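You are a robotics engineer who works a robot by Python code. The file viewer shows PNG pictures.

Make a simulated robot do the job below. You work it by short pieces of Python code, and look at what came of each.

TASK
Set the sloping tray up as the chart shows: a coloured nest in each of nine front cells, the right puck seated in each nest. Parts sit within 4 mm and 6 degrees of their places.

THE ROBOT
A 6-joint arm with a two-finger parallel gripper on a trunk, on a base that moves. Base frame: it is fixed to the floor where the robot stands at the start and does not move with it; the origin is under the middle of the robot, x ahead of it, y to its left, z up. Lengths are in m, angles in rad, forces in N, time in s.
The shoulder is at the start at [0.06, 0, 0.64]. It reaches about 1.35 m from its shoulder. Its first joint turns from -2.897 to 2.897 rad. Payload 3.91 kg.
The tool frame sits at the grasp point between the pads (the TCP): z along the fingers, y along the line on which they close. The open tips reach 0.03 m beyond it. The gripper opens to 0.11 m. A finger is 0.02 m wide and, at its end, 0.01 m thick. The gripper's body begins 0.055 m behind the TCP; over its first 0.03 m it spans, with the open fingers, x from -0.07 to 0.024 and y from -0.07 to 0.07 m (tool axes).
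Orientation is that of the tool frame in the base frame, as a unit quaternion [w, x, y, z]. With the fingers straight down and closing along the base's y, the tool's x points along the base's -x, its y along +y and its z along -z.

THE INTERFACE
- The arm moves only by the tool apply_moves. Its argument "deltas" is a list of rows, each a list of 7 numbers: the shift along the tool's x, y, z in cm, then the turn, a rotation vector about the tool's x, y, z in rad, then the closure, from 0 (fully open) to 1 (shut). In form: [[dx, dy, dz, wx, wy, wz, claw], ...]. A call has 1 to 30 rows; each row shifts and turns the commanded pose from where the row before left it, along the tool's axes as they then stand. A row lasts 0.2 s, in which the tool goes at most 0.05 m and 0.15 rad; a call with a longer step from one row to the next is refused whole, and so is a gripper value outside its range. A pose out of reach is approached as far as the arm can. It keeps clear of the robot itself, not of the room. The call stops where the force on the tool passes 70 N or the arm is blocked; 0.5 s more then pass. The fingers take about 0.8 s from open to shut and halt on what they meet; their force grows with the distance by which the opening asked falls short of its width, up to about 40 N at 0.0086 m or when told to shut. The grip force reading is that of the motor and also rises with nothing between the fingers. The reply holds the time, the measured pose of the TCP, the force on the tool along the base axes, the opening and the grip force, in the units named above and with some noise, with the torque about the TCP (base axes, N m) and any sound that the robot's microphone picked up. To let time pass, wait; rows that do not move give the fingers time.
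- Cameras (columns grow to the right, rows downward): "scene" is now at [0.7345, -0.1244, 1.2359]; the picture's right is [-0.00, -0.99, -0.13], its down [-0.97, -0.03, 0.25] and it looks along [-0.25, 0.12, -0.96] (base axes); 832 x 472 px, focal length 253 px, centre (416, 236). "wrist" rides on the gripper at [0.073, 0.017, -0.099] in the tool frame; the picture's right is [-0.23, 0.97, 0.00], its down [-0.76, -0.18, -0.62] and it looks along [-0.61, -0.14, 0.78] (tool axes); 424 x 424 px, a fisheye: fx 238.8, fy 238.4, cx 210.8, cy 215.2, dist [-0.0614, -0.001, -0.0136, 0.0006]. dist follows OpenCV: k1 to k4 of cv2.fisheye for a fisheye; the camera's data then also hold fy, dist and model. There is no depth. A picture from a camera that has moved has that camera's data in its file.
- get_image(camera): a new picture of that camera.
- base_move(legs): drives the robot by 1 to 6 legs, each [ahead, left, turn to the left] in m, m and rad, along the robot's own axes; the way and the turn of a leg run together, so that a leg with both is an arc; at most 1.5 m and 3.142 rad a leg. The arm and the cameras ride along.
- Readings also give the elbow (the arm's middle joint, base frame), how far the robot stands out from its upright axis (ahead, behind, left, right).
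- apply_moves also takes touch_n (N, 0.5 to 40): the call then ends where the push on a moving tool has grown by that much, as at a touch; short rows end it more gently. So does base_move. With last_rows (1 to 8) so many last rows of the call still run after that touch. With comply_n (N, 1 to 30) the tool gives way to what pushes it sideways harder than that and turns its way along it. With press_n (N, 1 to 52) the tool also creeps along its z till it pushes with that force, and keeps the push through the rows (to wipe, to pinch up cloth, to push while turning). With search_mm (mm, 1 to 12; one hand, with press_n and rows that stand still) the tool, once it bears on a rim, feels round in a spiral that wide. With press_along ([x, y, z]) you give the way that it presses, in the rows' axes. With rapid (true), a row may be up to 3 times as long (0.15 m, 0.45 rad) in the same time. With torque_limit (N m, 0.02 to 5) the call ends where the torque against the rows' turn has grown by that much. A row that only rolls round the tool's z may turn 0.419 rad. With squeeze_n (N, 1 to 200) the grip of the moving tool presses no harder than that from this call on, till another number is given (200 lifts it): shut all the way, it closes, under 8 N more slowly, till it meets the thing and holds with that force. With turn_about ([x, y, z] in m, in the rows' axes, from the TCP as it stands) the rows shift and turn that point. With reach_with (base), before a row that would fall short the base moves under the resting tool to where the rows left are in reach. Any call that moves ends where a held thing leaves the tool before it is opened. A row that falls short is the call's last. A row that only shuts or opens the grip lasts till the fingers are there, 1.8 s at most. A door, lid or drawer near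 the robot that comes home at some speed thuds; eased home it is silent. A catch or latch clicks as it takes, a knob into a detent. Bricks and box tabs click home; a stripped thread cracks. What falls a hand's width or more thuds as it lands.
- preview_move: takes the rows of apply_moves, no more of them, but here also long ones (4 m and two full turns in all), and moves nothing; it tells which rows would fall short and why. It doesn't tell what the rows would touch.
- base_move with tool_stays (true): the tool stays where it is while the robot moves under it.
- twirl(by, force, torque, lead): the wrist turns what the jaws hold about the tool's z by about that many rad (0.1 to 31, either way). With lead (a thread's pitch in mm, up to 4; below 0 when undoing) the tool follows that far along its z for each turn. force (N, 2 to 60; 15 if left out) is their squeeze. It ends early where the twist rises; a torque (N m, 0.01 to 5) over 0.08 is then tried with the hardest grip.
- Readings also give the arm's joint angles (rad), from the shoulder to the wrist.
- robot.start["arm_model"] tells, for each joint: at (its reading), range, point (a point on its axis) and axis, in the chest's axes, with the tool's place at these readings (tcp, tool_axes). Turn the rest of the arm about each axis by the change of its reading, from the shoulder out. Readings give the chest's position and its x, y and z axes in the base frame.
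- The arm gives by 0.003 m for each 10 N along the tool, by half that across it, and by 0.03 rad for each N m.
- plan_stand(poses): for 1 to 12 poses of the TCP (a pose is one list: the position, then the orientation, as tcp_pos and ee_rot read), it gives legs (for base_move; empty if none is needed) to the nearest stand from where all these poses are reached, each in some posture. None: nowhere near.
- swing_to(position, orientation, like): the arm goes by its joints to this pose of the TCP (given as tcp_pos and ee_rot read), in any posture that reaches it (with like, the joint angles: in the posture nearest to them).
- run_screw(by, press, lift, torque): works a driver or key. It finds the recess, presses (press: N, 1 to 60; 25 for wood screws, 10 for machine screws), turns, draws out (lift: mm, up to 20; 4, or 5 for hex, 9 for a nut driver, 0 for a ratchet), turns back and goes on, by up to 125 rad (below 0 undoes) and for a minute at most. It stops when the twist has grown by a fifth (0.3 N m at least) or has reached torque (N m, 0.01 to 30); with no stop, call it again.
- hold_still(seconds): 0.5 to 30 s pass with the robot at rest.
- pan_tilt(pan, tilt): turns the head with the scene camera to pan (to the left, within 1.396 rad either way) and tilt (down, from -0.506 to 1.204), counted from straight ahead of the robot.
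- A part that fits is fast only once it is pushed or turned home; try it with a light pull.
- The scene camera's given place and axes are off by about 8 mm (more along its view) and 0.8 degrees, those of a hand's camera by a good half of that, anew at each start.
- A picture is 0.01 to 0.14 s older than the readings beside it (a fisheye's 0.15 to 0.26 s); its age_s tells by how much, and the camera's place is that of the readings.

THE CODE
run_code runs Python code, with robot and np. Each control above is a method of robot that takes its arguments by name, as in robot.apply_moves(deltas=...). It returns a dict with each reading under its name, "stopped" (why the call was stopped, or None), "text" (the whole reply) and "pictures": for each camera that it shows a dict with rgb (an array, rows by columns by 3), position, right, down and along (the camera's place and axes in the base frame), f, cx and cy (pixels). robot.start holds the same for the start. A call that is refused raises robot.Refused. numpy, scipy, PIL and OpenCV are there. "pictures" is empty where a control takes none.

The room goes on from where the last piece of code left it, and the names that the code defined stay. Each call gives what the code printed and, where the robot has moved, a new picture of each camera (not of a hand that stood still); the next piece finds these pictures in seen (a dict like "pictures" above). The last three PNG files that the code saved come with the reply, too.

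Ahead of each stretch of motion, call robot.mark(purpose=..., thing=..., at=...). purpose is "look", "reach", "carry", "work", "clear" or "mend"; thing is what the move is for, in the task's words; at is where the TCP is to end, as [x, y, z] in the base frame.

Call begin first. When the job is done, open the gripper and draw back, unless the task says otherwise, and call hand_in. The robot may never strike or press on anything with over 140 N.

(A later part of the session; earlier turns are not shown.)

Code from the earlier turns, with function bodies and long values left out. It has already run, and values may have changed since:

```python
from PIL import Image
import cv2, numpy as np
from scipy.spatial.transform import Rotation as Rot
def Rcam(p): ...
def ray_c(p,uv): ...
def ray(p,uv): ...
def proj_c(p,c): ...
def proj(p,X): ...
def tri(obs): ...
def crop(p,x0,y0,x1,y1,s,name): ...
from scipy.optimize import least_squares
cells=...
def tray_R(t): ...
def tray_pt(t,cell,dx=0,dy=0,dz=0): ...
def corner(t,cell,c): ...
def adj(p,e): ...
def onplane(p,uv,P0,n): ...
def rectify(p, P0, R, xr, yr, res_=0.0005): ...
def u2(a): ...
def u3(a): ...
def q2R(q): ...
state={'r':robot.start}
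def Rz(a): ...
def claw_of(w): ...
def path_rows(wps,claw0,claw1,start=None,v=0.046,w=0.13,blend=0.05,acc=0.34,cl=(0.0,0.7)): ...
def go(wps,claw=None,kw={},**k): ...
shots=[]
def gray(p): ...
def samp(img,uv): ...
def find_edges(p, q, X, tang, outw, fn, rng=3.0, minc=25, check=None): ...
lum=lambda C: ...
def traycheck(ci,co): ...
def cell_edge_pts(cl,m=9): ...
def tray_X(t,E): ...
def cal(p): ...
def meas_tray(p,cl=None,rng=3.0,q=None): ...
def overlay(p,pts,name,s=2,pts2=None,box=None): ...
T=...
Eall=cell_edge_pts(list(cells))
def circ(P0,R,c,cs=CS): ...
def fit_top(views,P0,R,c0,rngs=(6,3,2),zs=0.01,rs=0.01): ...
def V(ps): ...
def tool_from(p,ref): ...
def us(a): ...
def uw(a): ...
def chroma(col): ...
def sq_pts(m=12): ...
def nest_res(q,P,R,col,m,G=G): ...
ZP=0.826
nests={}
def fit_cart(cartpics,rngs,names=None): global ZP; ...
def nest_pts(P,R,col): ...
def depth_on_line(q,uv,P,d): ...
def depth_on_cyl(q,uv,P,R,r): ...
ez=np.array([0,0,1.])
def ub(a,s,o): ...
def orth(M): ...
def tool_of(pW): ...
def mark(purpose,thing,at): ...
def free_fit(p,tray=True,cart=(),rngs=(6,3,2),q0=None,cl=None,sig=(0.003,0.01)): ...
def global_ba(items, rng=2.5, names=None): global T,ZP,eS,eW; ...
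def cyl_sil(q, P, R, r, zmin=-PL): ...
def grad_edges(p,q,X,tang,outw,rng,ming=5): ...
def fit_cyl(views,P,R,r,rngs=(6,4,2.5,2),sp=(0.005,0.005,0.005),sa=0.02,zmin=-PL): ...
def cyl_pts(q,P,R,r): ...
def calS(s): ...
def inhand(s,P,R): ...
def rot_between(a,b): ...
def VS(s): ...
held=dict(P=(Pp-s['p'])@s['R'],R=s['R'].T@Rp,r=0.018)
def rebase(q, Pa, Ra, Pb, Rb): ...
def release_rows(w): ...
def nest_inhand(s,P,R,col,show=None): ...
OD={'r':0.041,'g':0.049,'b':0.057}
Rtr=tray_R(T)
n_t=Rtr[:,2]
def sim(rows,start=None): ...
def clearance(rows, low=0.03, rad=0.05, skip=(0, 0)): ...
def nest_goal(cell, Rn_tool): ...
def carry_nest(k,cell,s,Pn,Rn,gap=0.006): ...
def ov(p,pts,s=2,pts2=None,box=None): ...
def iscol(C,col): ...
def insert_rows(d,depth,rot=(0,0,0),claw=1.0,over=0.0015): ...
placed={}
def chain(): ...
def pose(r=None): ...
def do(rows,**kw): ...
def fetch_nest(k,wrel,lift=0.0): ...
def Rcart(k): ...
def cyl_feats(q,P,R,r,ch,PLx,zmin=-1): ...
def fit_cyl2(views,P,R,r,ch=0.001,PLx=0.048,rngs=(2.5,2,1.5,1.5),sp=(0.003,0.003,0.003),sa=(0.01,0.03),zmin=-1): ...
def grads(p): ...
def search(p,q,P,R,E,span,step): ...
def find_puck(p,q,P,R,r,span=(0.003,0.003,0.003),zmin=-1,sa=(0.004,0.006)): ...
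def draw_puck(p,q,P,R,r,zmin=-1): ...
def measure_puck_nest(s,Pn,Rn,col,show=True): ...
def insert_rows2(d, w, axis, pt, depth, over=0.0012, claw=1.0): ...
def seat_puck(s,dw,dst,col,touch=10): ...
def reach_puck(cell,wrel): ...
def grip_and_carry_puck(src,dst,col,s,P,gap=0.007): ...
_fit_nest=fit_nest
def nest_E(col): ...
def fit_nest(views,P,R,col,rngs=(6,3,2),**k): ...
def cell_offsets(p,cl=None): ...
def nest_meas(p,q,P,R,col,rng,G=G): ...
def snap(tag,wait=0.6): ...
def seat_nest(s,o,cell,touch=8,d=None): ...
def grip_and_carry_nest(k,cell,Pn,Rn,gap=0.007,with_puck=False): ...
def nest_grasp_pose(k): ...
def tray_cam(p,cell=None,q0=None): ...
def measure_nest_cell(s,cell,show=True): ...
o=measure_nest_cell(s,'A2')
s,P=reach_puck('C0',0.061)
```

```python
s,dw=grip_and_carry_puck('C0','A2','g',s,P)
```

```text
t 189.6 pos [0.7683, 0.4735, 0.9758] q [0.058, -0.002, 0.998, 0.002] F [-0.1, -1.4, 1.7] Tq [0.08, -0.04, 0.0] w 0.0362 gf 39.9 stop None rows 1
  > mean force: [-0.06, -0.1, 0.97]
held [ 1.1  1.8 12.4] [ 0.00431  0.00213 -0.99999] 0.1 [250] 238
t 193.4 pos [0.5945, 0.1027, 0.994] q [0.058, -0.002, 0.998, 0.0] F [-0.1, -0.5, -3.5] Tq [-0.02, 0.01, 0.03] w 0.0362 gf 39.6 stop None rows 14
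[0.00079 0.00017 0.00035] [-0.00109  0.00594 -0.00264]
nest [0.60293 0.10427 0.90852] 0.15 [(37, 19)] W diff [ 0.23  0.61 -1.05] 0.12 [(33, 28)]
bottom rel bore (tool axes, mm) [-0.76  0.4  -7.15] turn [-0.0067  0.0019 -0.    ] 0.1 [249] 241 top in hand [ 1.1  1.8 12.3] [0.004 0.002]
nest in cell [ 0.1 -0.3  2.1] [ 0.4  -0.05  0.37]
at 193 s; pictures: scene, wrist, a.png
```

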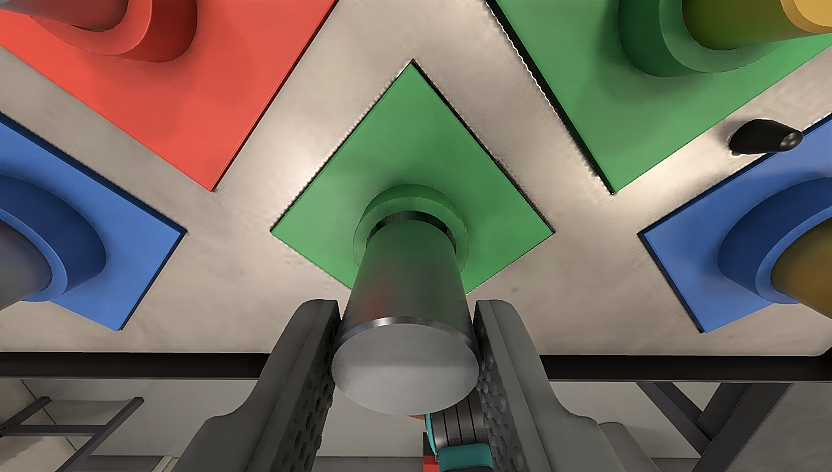

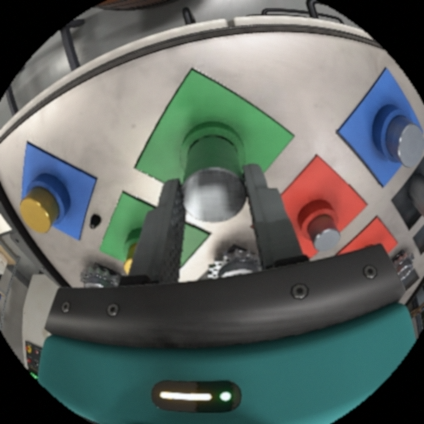

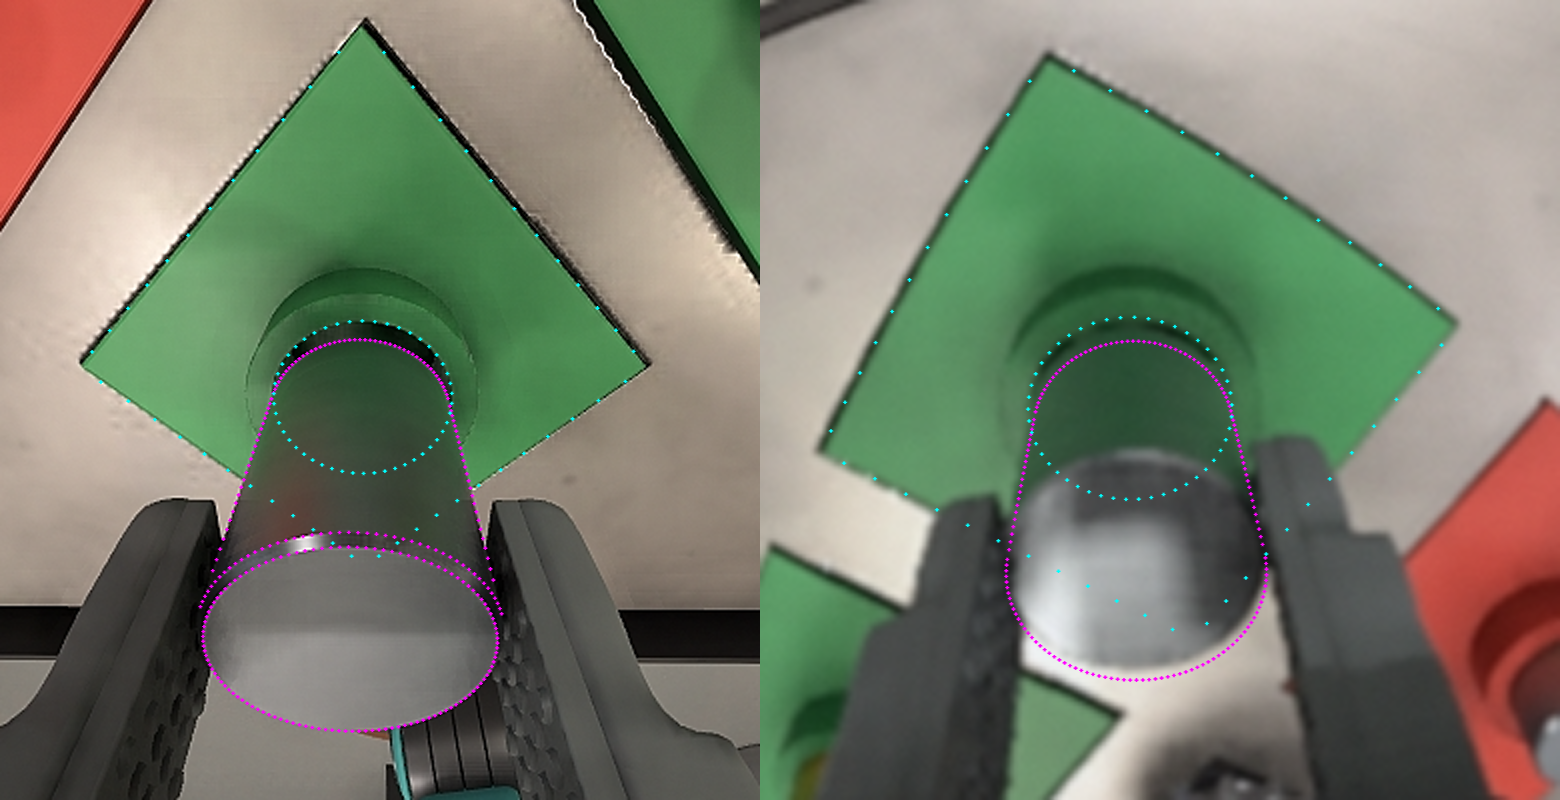

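```python
s=seat_puck(s,dw,'A2','g',touch=11)
```

```text
t 196.0 pos [0.597, 0.1019, 0.9601] q [0.059, -0.002, 0.998, 0.001] F [1.7, -1.1, 4.4] Tq [0.05, -0.05, 0.0] w 0.0362 gf 39.5 stop None rows 11
moved [ 1.3 -0.4 32.7] wanted [ 0.8 -0.4 34.6]
puck top in cell [-0.2 -0.3 42.6] [-0.002  0.001  1.   ] 0.08 [208] 202
at 196 s; pictures: scene, wrist
```

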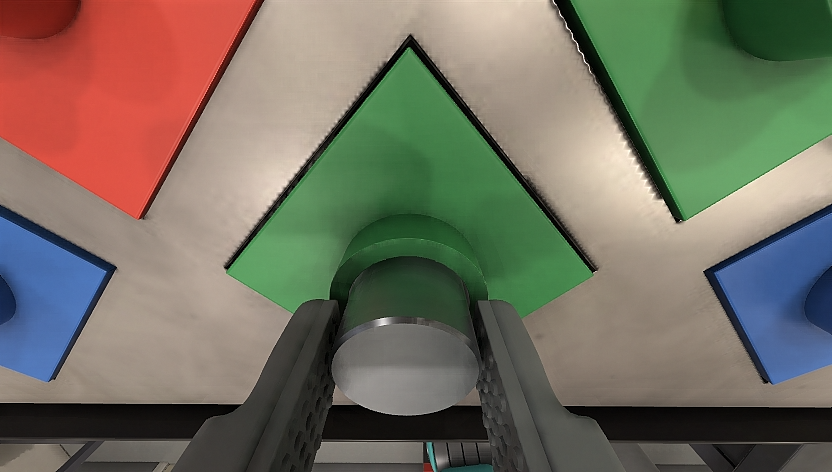

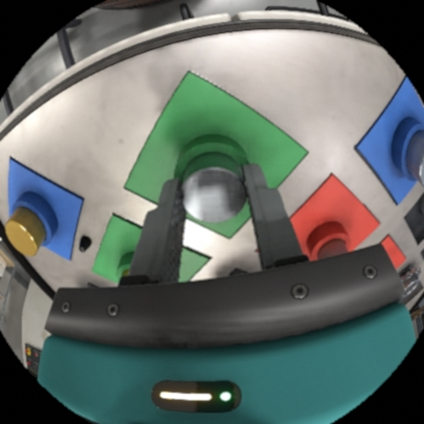

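```python
k='b1';s,Pn,Rn=fetch_nest(k,0.052)
```

```text
19 clear (0.036, 0.045)
t 197.3 pos [0.5971, 0.1024, 0.9601] q [0.057, -0.003, 0.998, 0.0] F [0.8, -0.4, 0.2] Tq [0.03, 0.03, -0.02] w 0.0524 gf 0.1 stop None rows 1
  > mean force: [-0.07, -0.39, -0.62]
t 202.2 pos [0.4375, -0.5443, 0.8519] q [-0.001, 0.542, 0.84, -0.001] F [-0.9, -0.3, -0.5] Tq [0.01, 0.01, -0.02] w 0.0772 gf 0.0 stop None rows 19
[ 0.00059 -0.00029  0.0003 ] [ 0.00186  0.00178 -0.00434]
nest in tool [ 3.2  2.4 34.2] 0.26 [(21, 48)]
at 202 s; pictures: scene, wrist
```

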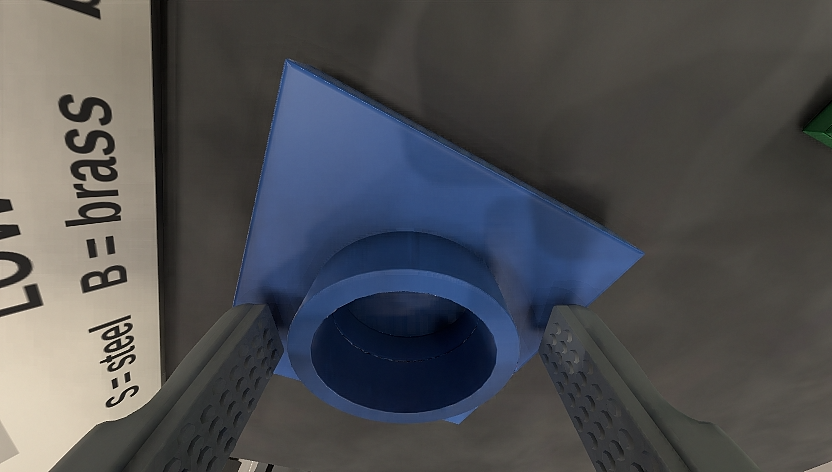

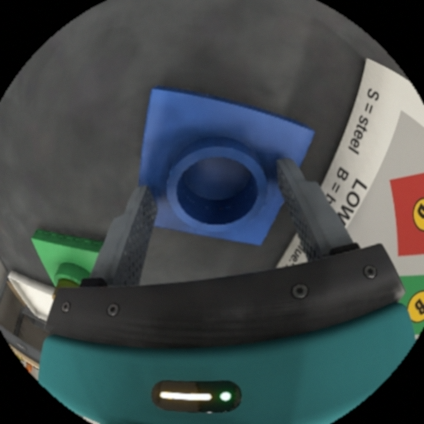

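```python
s,o=grip_and_carry_nest(k,'C0',Pn,Rn)
```

```text
t 203.1 pos [0.4371, -0.5439, 0.8522] q [-0.001, 0.543, 0.84, -0.001] F [-0.3, 0.7, 0.8] Tq [-0.01, 0.18, 0.02] w 0.0568 gf 39.6 stop None rows 1
  > mean force: [0.15, 0.17, 0.58]
held [ 1.9  1.3 34.8] [-0.00386 -0.00197 -0.99999] 0.21 [(29, 44)]
28 clear (0.039, 0.052)
t 209.9 pos [0.7776, 0.4671, 0.9833] q [0.06, 0.163, 0.985, 0.01] F [0.8, -0.2, -1.9] Tq [-0.03, 0.02, 0.01] w 0.0568 gf 40.0 stop None rows 28
[ 0.0006  -0.00052 -0.00079] [-0.00066  0.00334  0.00201]
S cam [-0.4  0.8  0.4] 0.14 47 | bottom rel cell mouth [-0.32  0.7  -6.76] turn needed [ 0.0034  0.0032 -0.0026] 0.2 [(21, 41)] in hand [ 1.6  1.7 34.7]
W [ 0.19  0.95 -6.76] 15 0.11 0.17 [(41, 48)]
at 210 s; pictures: scene, wrist, S.png, W.png
```

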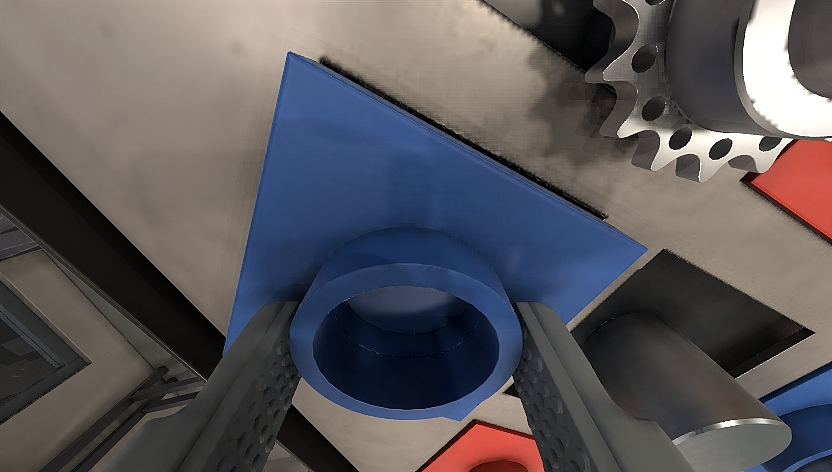

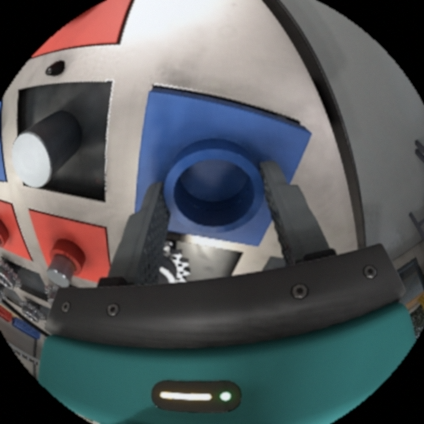

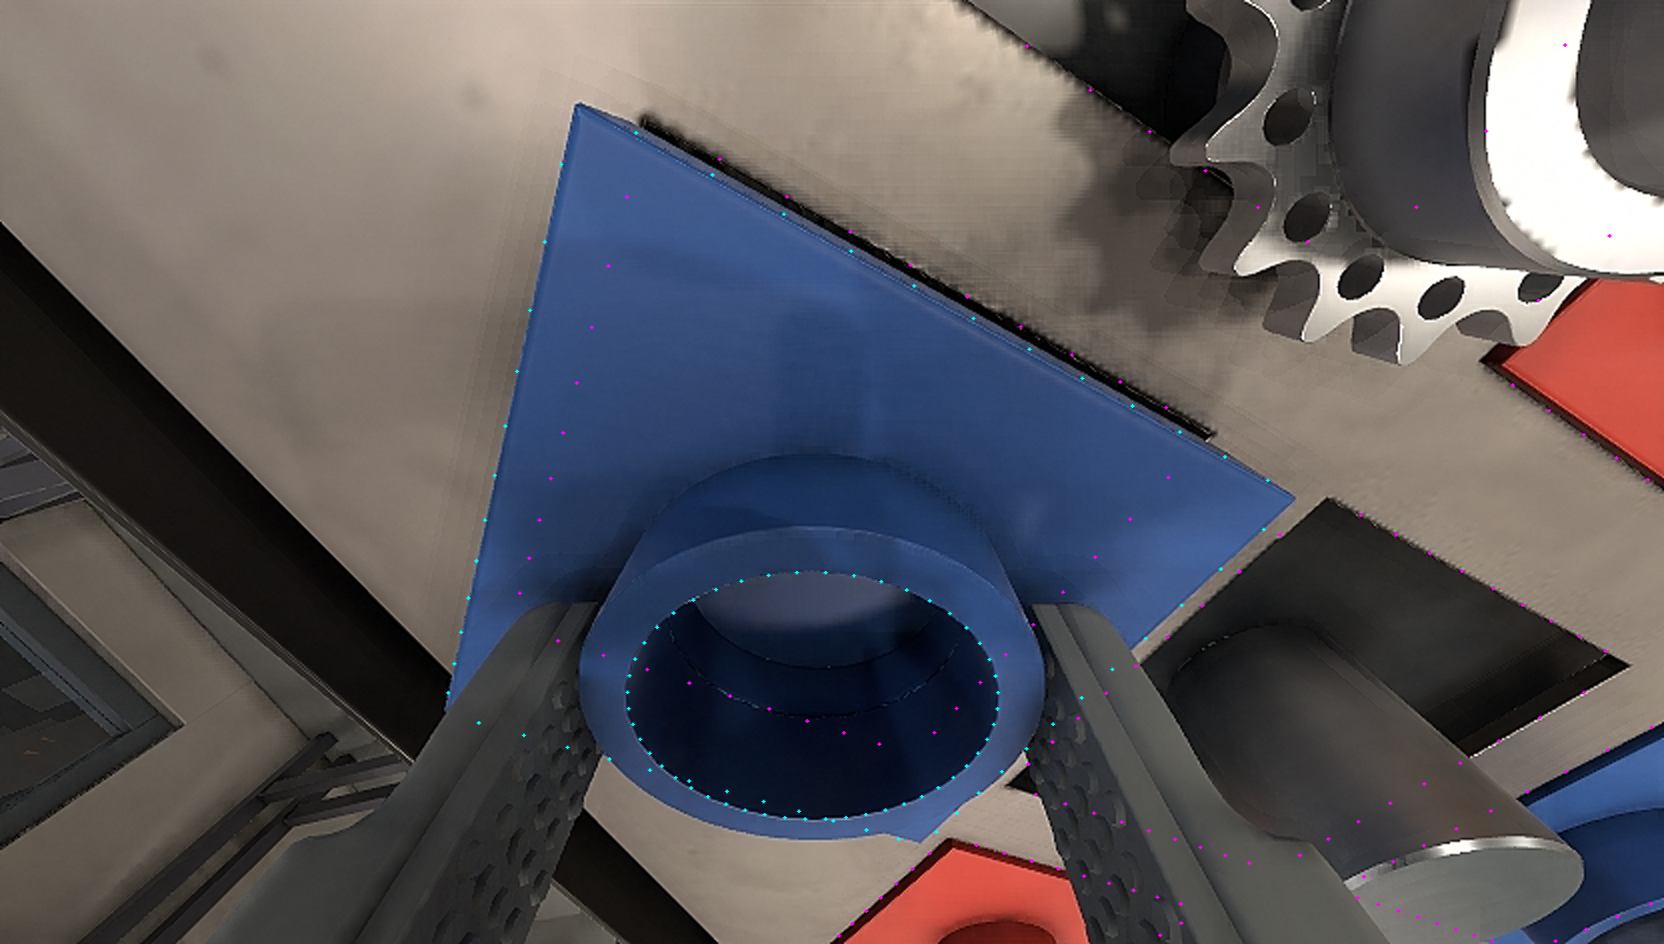

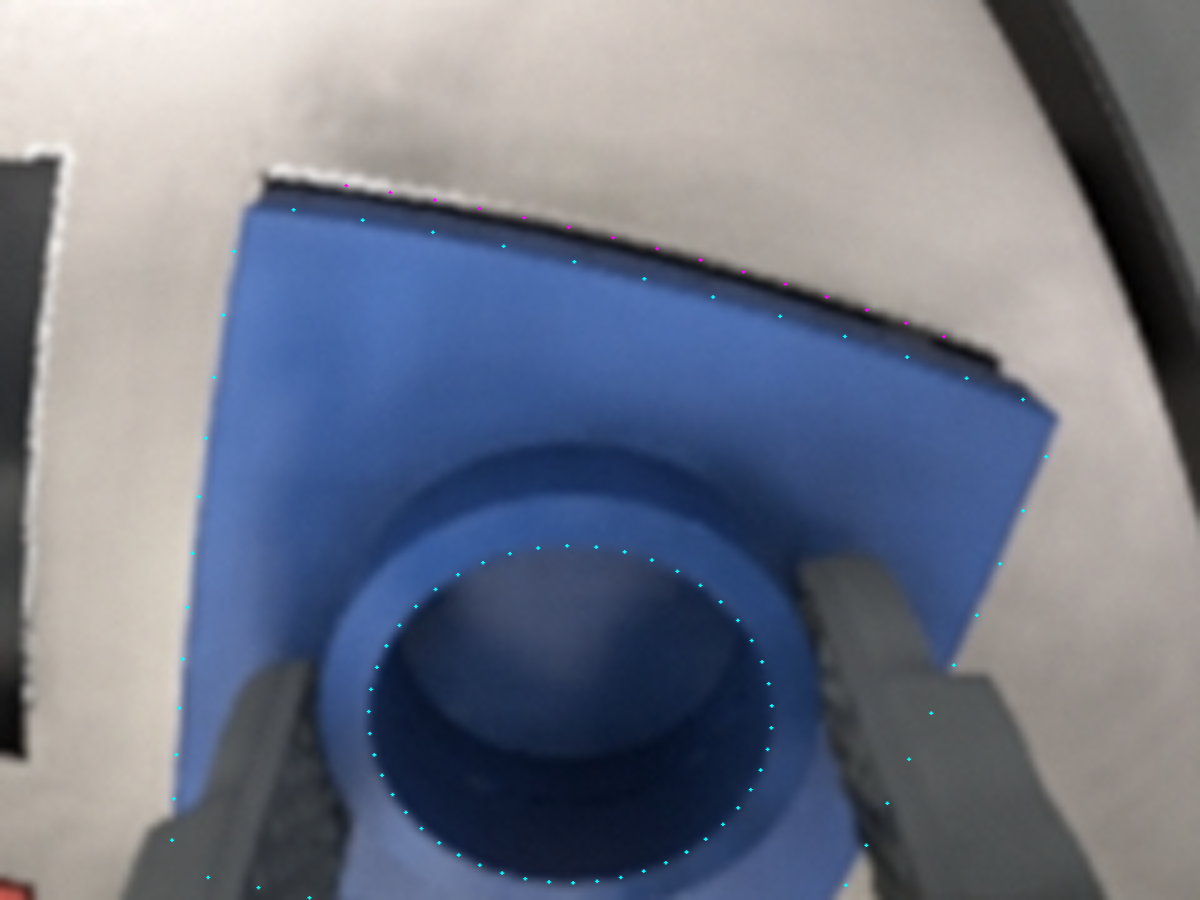

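```python
s=seat_nest(s,o,'C0')
if 'C0' in placed: placed['C0']=placed['C0']-(state['dq']@Rtr)[:2]
```

```text
t 211.7 pos [0.7816, 0.466, 0.9647] q [0.059, 0.163, 0.985, 0.01] F [-1.9, -0.1, -0.3] Tq [0.0, -0.05, 0.03] w 0.0568 gf 39.5 stop None rows 8
moved [-0.7 -0.3 19.1] wanted [ 0.2 -0.8 19.8]
S cam [-0.2  0.4 -0.5] 0.19 24 | bottom rel cell mouth [-0.76  0.03 13.03] turn needed [ 0.0026 -0.0028 -0.0045] 0.24 [(31, 42)] in hand [ 1.8  1.7 34.4]
W [-0.84 -0.01 13.03] 15 0.07 0.13 [(41, 48)]
IN [ 0.0007  -0.00023]
at 212 s; pictures: scene, wrist
```

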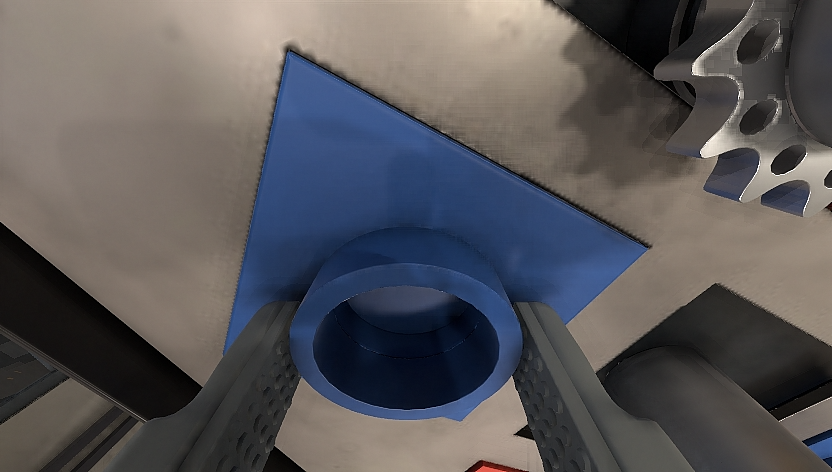

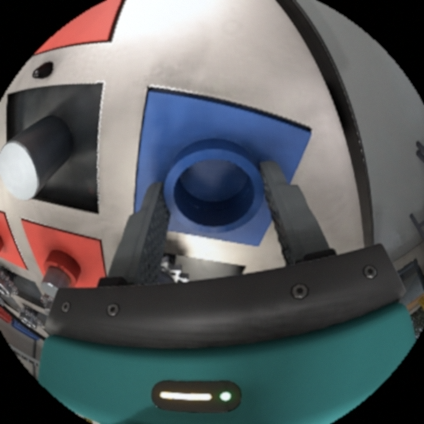

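```python
s,P=reach_puck('B0',0.069)
```

```text
t 212.4 pos [0.7806, 0.4662, 0.9644] q [0.059, 0.163, 0.985, 0.009] F [0.5, -1.0, -0.1] Tq [-0.02, -0.01, 0.02] w 0.0692 gf 0.0 stop None rows 1
  > mean force: [-0.41, 0.1, -0.16]
t 214.6 pos [0.6884, 0.3741, 0.9669] q [0.061, -0.001, 0.998, 0.0] F [0.7, 0.1, 0.9] Tq [0.02, 0.01, 0.01] w 0.0692 gf 0.1 stop None rows 9
[ 0.00058 -0.00002  0.00009] [ 0.00015 -0.00074 -0.00042]
puck top in tool [ 2.   3.7 13.1] in cell [ 0.  -1.2 36.4] 0.11 [234] 226
at 215 s; pictures: scene, wrist, a.png
```

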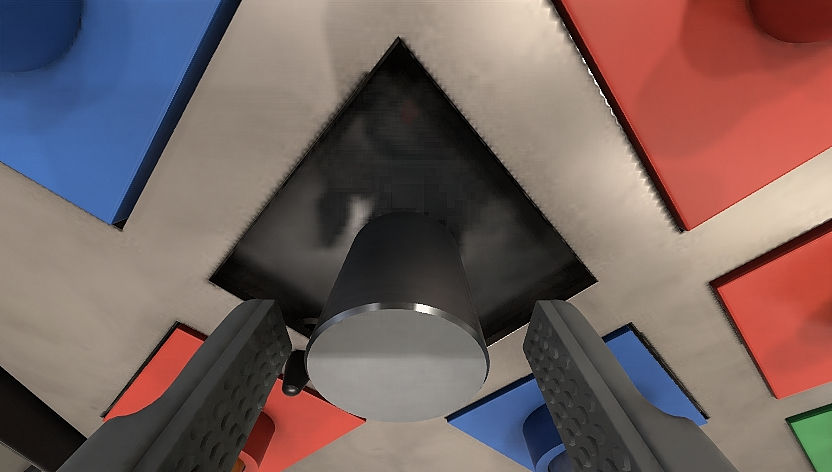

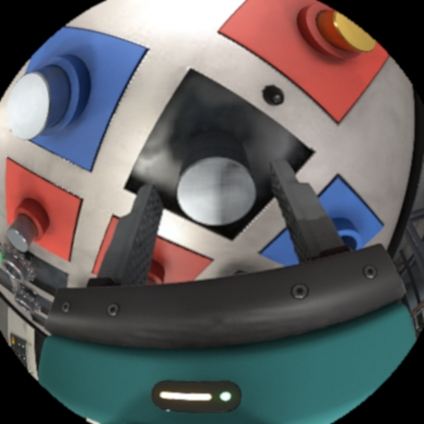

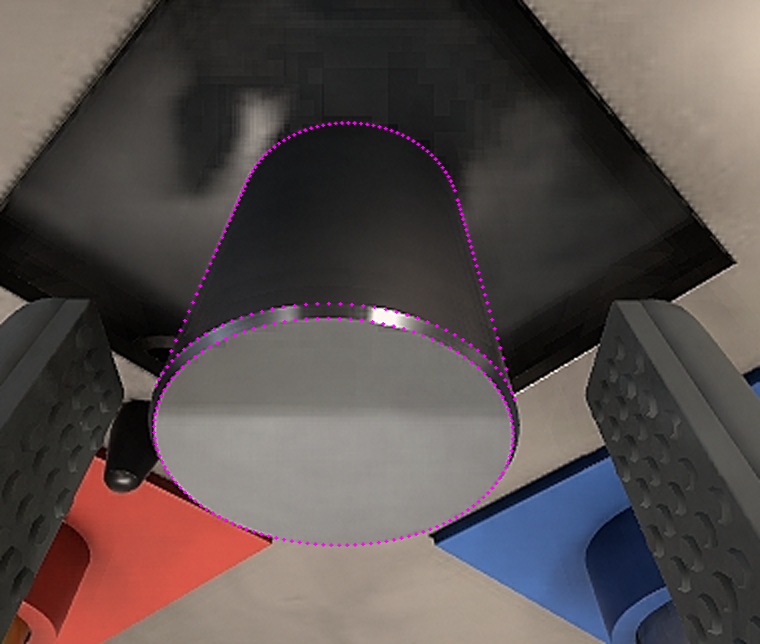

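```python
s,dw=grip_and_carry_puck('B0','C0','b',s,P)
```

```text
t 215.7 pos [0.6885, 0.3743, 0.9671] q [0.061, 0.0, 0.998, -0.001] F [-0.6, 1.0, 1.3] Tq [0.03, -0.03, 0.01] w 0.044 gf 40.1 stop None rows 1
  > mean force: [0.03, 0.62, 0.66]
held [ 2.2  1.7 13.2] [ 0.00106 -0.0039  -0.99999] 0.09 [232] 217
t 217.9 pos [0.7776, 0.4652, 1.0169] q [0.06, 0.0, 0.998, -0.001] F [-0.6, -0.8, -5.4] Tq [0.01, 0.02, 0.01] w 0.044 gf 40.2 stop None rows 8
[ 0.00196 -0.00106  0.0008 ] [ 0.00437  0.0011  -0.0006 ]
nest [0.78455 0.46792 0.93024] 0.08 [(35, 21)] W diff [ 0.47  0.59 -2.54] 0.14 [(33, 23)]
bottom rel bore (tool axes, mm) [-2.03 -0.79 -7.88] turn [-0.0001 -0.0012  0.    ] 0.11 [252] 248 top in hand [ 2.2  1.7 13.3] [ 0.    -0.004]
nest in cell [ 0.9 -1.   1.6] [-0.02 -0.03  0.04]
at 218 s; pictures: scene, wrist, a.png
```

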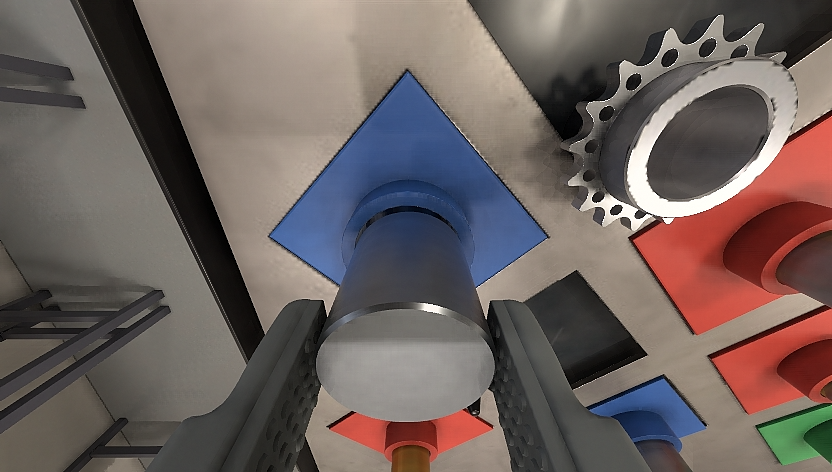

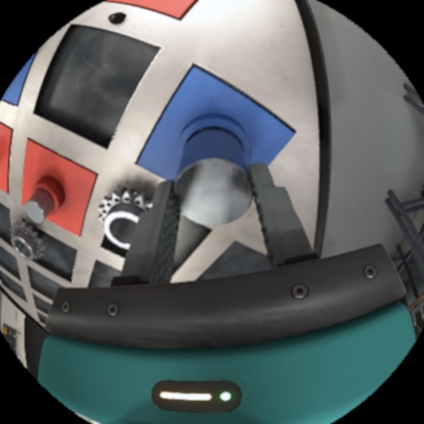

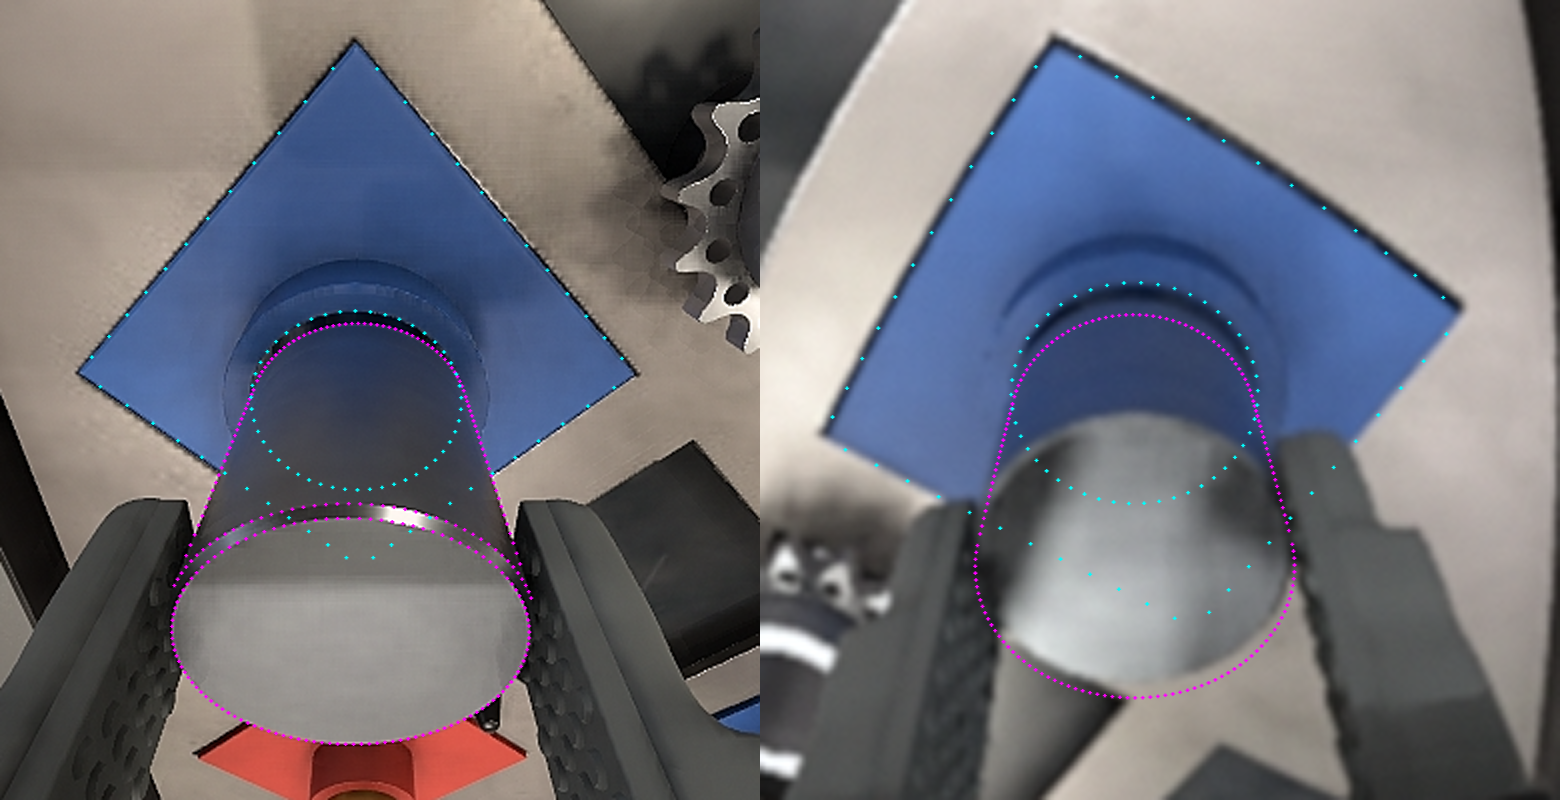

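```python
s=seat_puck(s,dw,'C0','b',touch=12)
```

```text
t 220.3 pos [0.7794, 0.4662, 0.9846] q [0.061, 0.0, 0.998, -0.001] F [-1.3, 0.0, 1.4] Tq [0.02, 0.01, 0.02] w 0.044 gf 40.0 stop None rows 11
moved [ 2.4  1.4 33. ] wanted [ 2.   0.8 35.4]
puck top in cell [ 0.7 -0.4 42.5] [-0.002 -0.     1.   ] 0.09 [208] 207
at 220 s; pictures: scene, wrist
```

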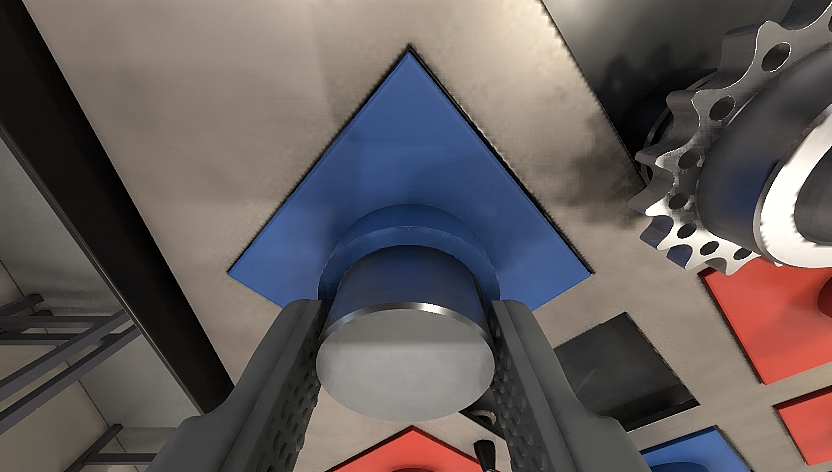

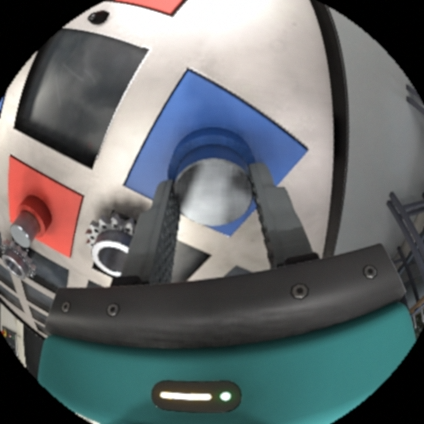

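```python
def fetch_nest(k,wrel,lift=0.0):
    tgt,Rc=nest_grasp_pose(k);p0,Ra=pose();H=0.03+0.043+0.03
    w1=p0+n_t*(H-(p0-T[:3])@n_t);up=tgt+ez*(0.075+lift)
    f=np.clip((-0.25-w1[1])/(up[1]-w1[1]),0.25,0.75);w2=w1+(up-w1)*f;w2[2]=max(w1[2]-0.02,1.01);w2[0]=min(w2[0],0.48)
    wps=[(w1,Ra,0.025),(w2,None,0.12),(up,Rc,0.04),(tgt,Rc)]
    for acc in(0.34,0.4,0.46,0.52):
        rows=path_rows(wps,claw_of(wrel),claw_of(OD[k[0]]+0.02),v=0.0497,acc=acc)
        if len(rows)<=30:break
    cl=clearance(rows,0.03,0.04,(3,0));print(len(rows),acc,'clear',cl);assert cl[0]>0.012 and cl[1]>0.02 and len(rows)<=30
    pv=robot.preview_move(deltas=rows)['text'];assert pv.startswith('every row'),pv
    mark('clear',state['thing'],w1);do(release_rows(wrel))
    state['thing']='green nest with its brass puck'
    mark('reach',state['thing'],tgt);r=do(rows)
    s=snap('at '+k);print(s['p']-tgt,Rot.from_matrix(Rc.T@s['R']).as_rotvec())
    held.clear();held['with_puck']=True
    Pn,Rn,m,n=fit_nest(V([s['S']]),np.r_[nests[k][:2],ZP],Rz(nests[k][2]),k[0],rngs=(12,6,3,2),sp=(0.005,0.005,0.001),sa=(0.002,0.002,0.05));print('nest in tool',np.round((Pn-s['p'])@s['R']*1000,1),round(m,2),n)
    Image.fromarray(ov(s['S'],None,2,proj(cal(s['S']),nest_pts(Pn,Rn,'g')),(116,0,716,472))).save('a.png')
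    return s,Pn,Rn
k='g3';s,Pn,Rn=fetch_nest(k,0.060,lift=0.025)
```

```text
30 0.34 clear (0.033, 0.105)
t 221.9 pos [0.7802, 0.4667, 0.9844] q [0.059, -0.001, 0.998, -0.003] F [0.4, 0.3, -0.7] Tq [0.03, 0.03, 0.0] w 0.0599 gf 0.0 stop None rows 1
  > mean force: [-0.08, 0.2, -1.51]
t 229.0 pos [0.3154, -0.6856, 0.8518] q [-0.001, 0.359, 0.933, 0.002] F [0.6, 0.2, 0.9] Tq [-0.02, 0.0, 0.02] w 0.069 gf 0.2 stop None rows 30
[-0.0022   0.00037 -0.00072] [-0.00138  0.00307  0.00239]
nest in tool [ 1.6  2.3 33.2] 0.08 [(27, 0)]
at 229 s; pictures: scene, wrist, a.png
```

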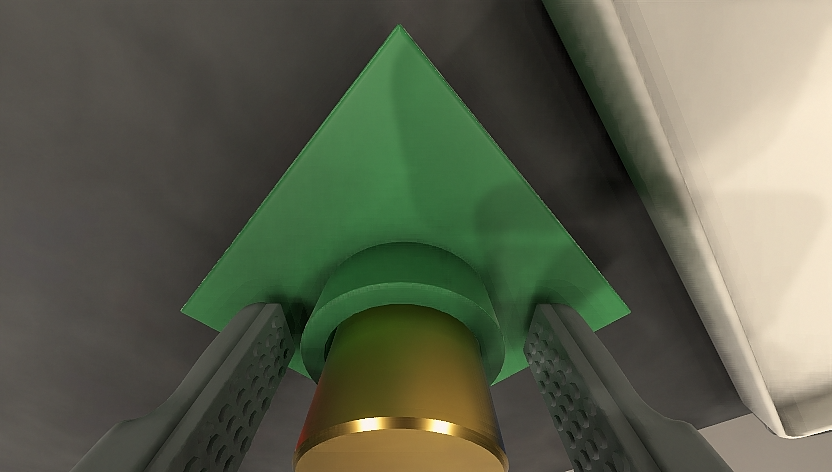

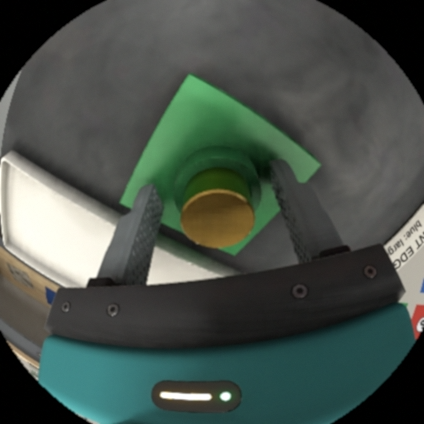

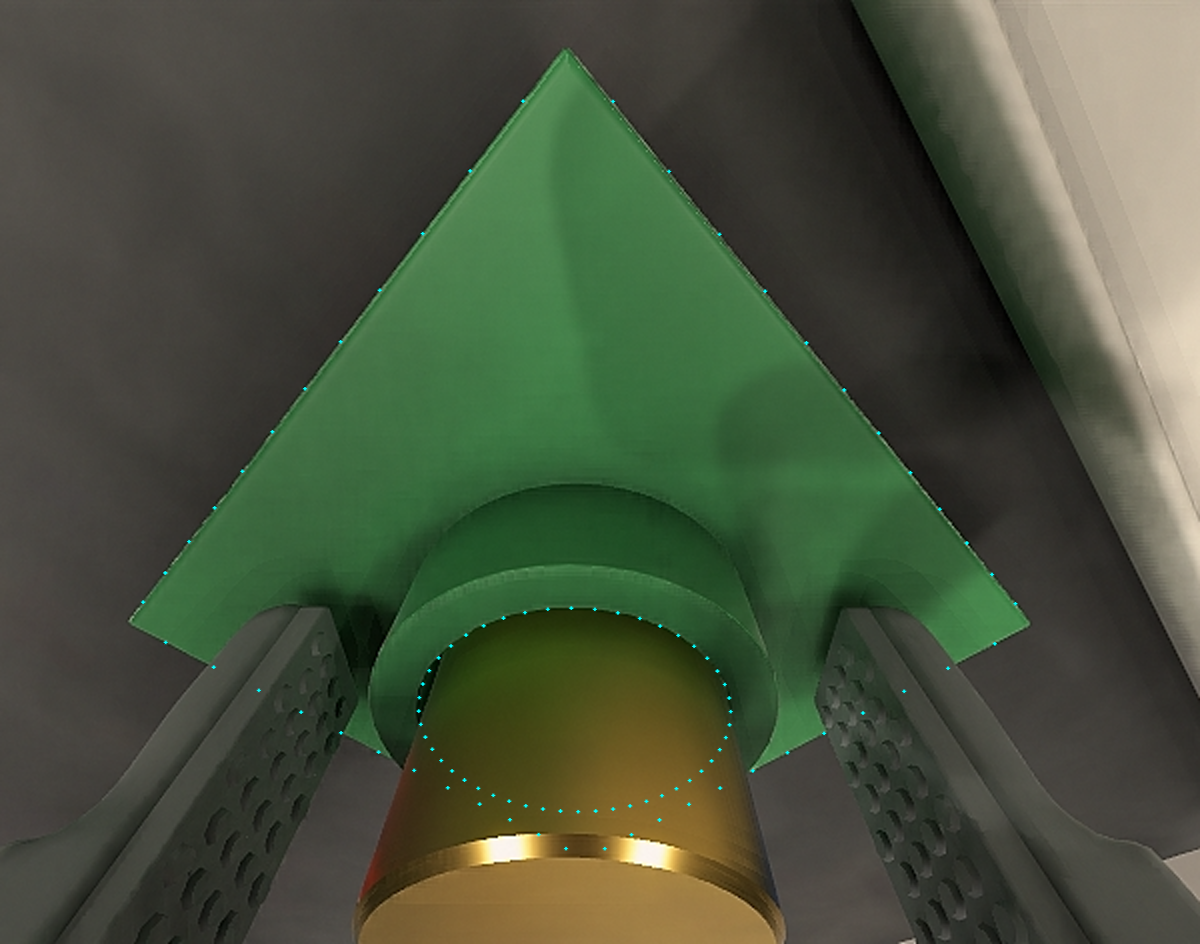

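```python
_nest_meas=nest_meas
def nest_meas(p,q,P,R,col,rng,G=G):
    wp=held.get('with_puck');a,b=_nest_meas(p,q,P,R,col,rng,G)
    if wp:
        held['with_puck']=False;_,b=_nest_meas(p,q,P,R,col,rng,G);held['with_puck']=True
        o=((q['position']-P)@R)[:2];m=b[0][:,:2]@o/np.linalg.norm(o)>0.6;b=tuple(x[m] for x in b)
    return a,b
def grip_and_carry_nest(k,cell,Pn,Rn,gap=0.007,with_puck=False):
    held.clear();held['with_puck']=with_puck
    r=do([[0.]*6+[1.0]]);assert abs(r['gripper_width']-OD[k[0]])<0.004
    s=snap('grip '+k)
    Pn,Rn,m,n=fit_nest(V([s['S']]),Pn,Rn,k[0],rngs=(12,6,2.5,2),sa=(0.002,0.002,0.05))
    held.update(P=(Pn-s['p'])@s['R']+[-0.0014,0.0006,0.0],R=s['R'].T@Rn,col=k[0]);print('held',np.round(held['P']*1000,1),held['R'][:,2],round(m,2),n)
    Rg=nest_goal(cell,held['R']);Rtool=Rg@held['R'].T
    tgt=tray_pt(T,cell,0,-0.0005,0.015+gap)-Rtool@held['P'];p0,Ra=pose()
    up=tgt+n_t*0.07;w1=p0+ez*0.065
    f=np.clip((-0.27-w1[1])/(up[1]-w1[1]),0.3,0.75);w2=w1+(up-w1)*f;w2[2]=max(up[2]-0.005,1.025);w2[0]=min(w2[0],0.46)
    rows=path_rows([(w1,Ra,0.04),(w2,None,0.12),(up,Rtool,0.03),(tgt,Rtool)],1,1,v=0.0495,acc=0.3)
    cl=clearance(rows,0.048,0.07,(0,4));print(len(rows),'clear',cl);assert cl[0]>0.012 and cl[1]>0.02 and len(rows)<=30
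    pv=robot.preview_move(deltas=rows)['text'];assert pv.startswith('every row'),pv
    mark('carry',state['thing']+' to its cell',tgt-n_t*(0.0135+gap))
    r=do(rows)
    s=snap('above '+cell);print(s['p']-tgt,Rot.from_matrix(Rtool.T@s['R']).as_rotvec())
    return s,measure_nest_cell(s,cell)
s,o=grip_and_carry_nest(k,'B0',Pn,Rn,with_puck=True)
```

```text
t 229.9 pos [0.3158, -0.6851, 0.8516] q [-0.001, 0.359, 0.933, 0.002] F [-1.6, -0.3, 1.1] Tq [-0.05, -0.05, 0.04] w 0.0488 gf 39.8 stop None rows 1
  > mean force: [0.58, -0.45, 1.03]
held [ 0.2  1.8 33. ] [ 0.00089  0.00128 -1.     ] 0.1 [(30, 12)]
29 clear (0.037, 0.113)
t 236.8 pos [0.6886, 0.375, 0.9726] q [0.06, 0.003, 0.998, -0.002] F [-0.6, 0.3, -7.3] Tq [0.05, 0.0, 0.02] w 0.0488 gf 40.4 stop None rows 29
[ 0.00219 -0.00063  0.00008] [ 0.00378 -0.00044  0.00494]
S cam [ 0.   1.  -0.2] 0.13 39 | bottom rel cell mouth [-2.11 -0.36 -6.59] turn needed [-0.0027 -0.0001 -0.0054] 0.09 [(30, 4)] in hand [ 0.4  1.8 33. ]
W [-1.52  1.32 -6.59] 30 0.16 0.13 [(29, 14)]
at 237 s; pictures: scene, wrist, S.png, W.png
```

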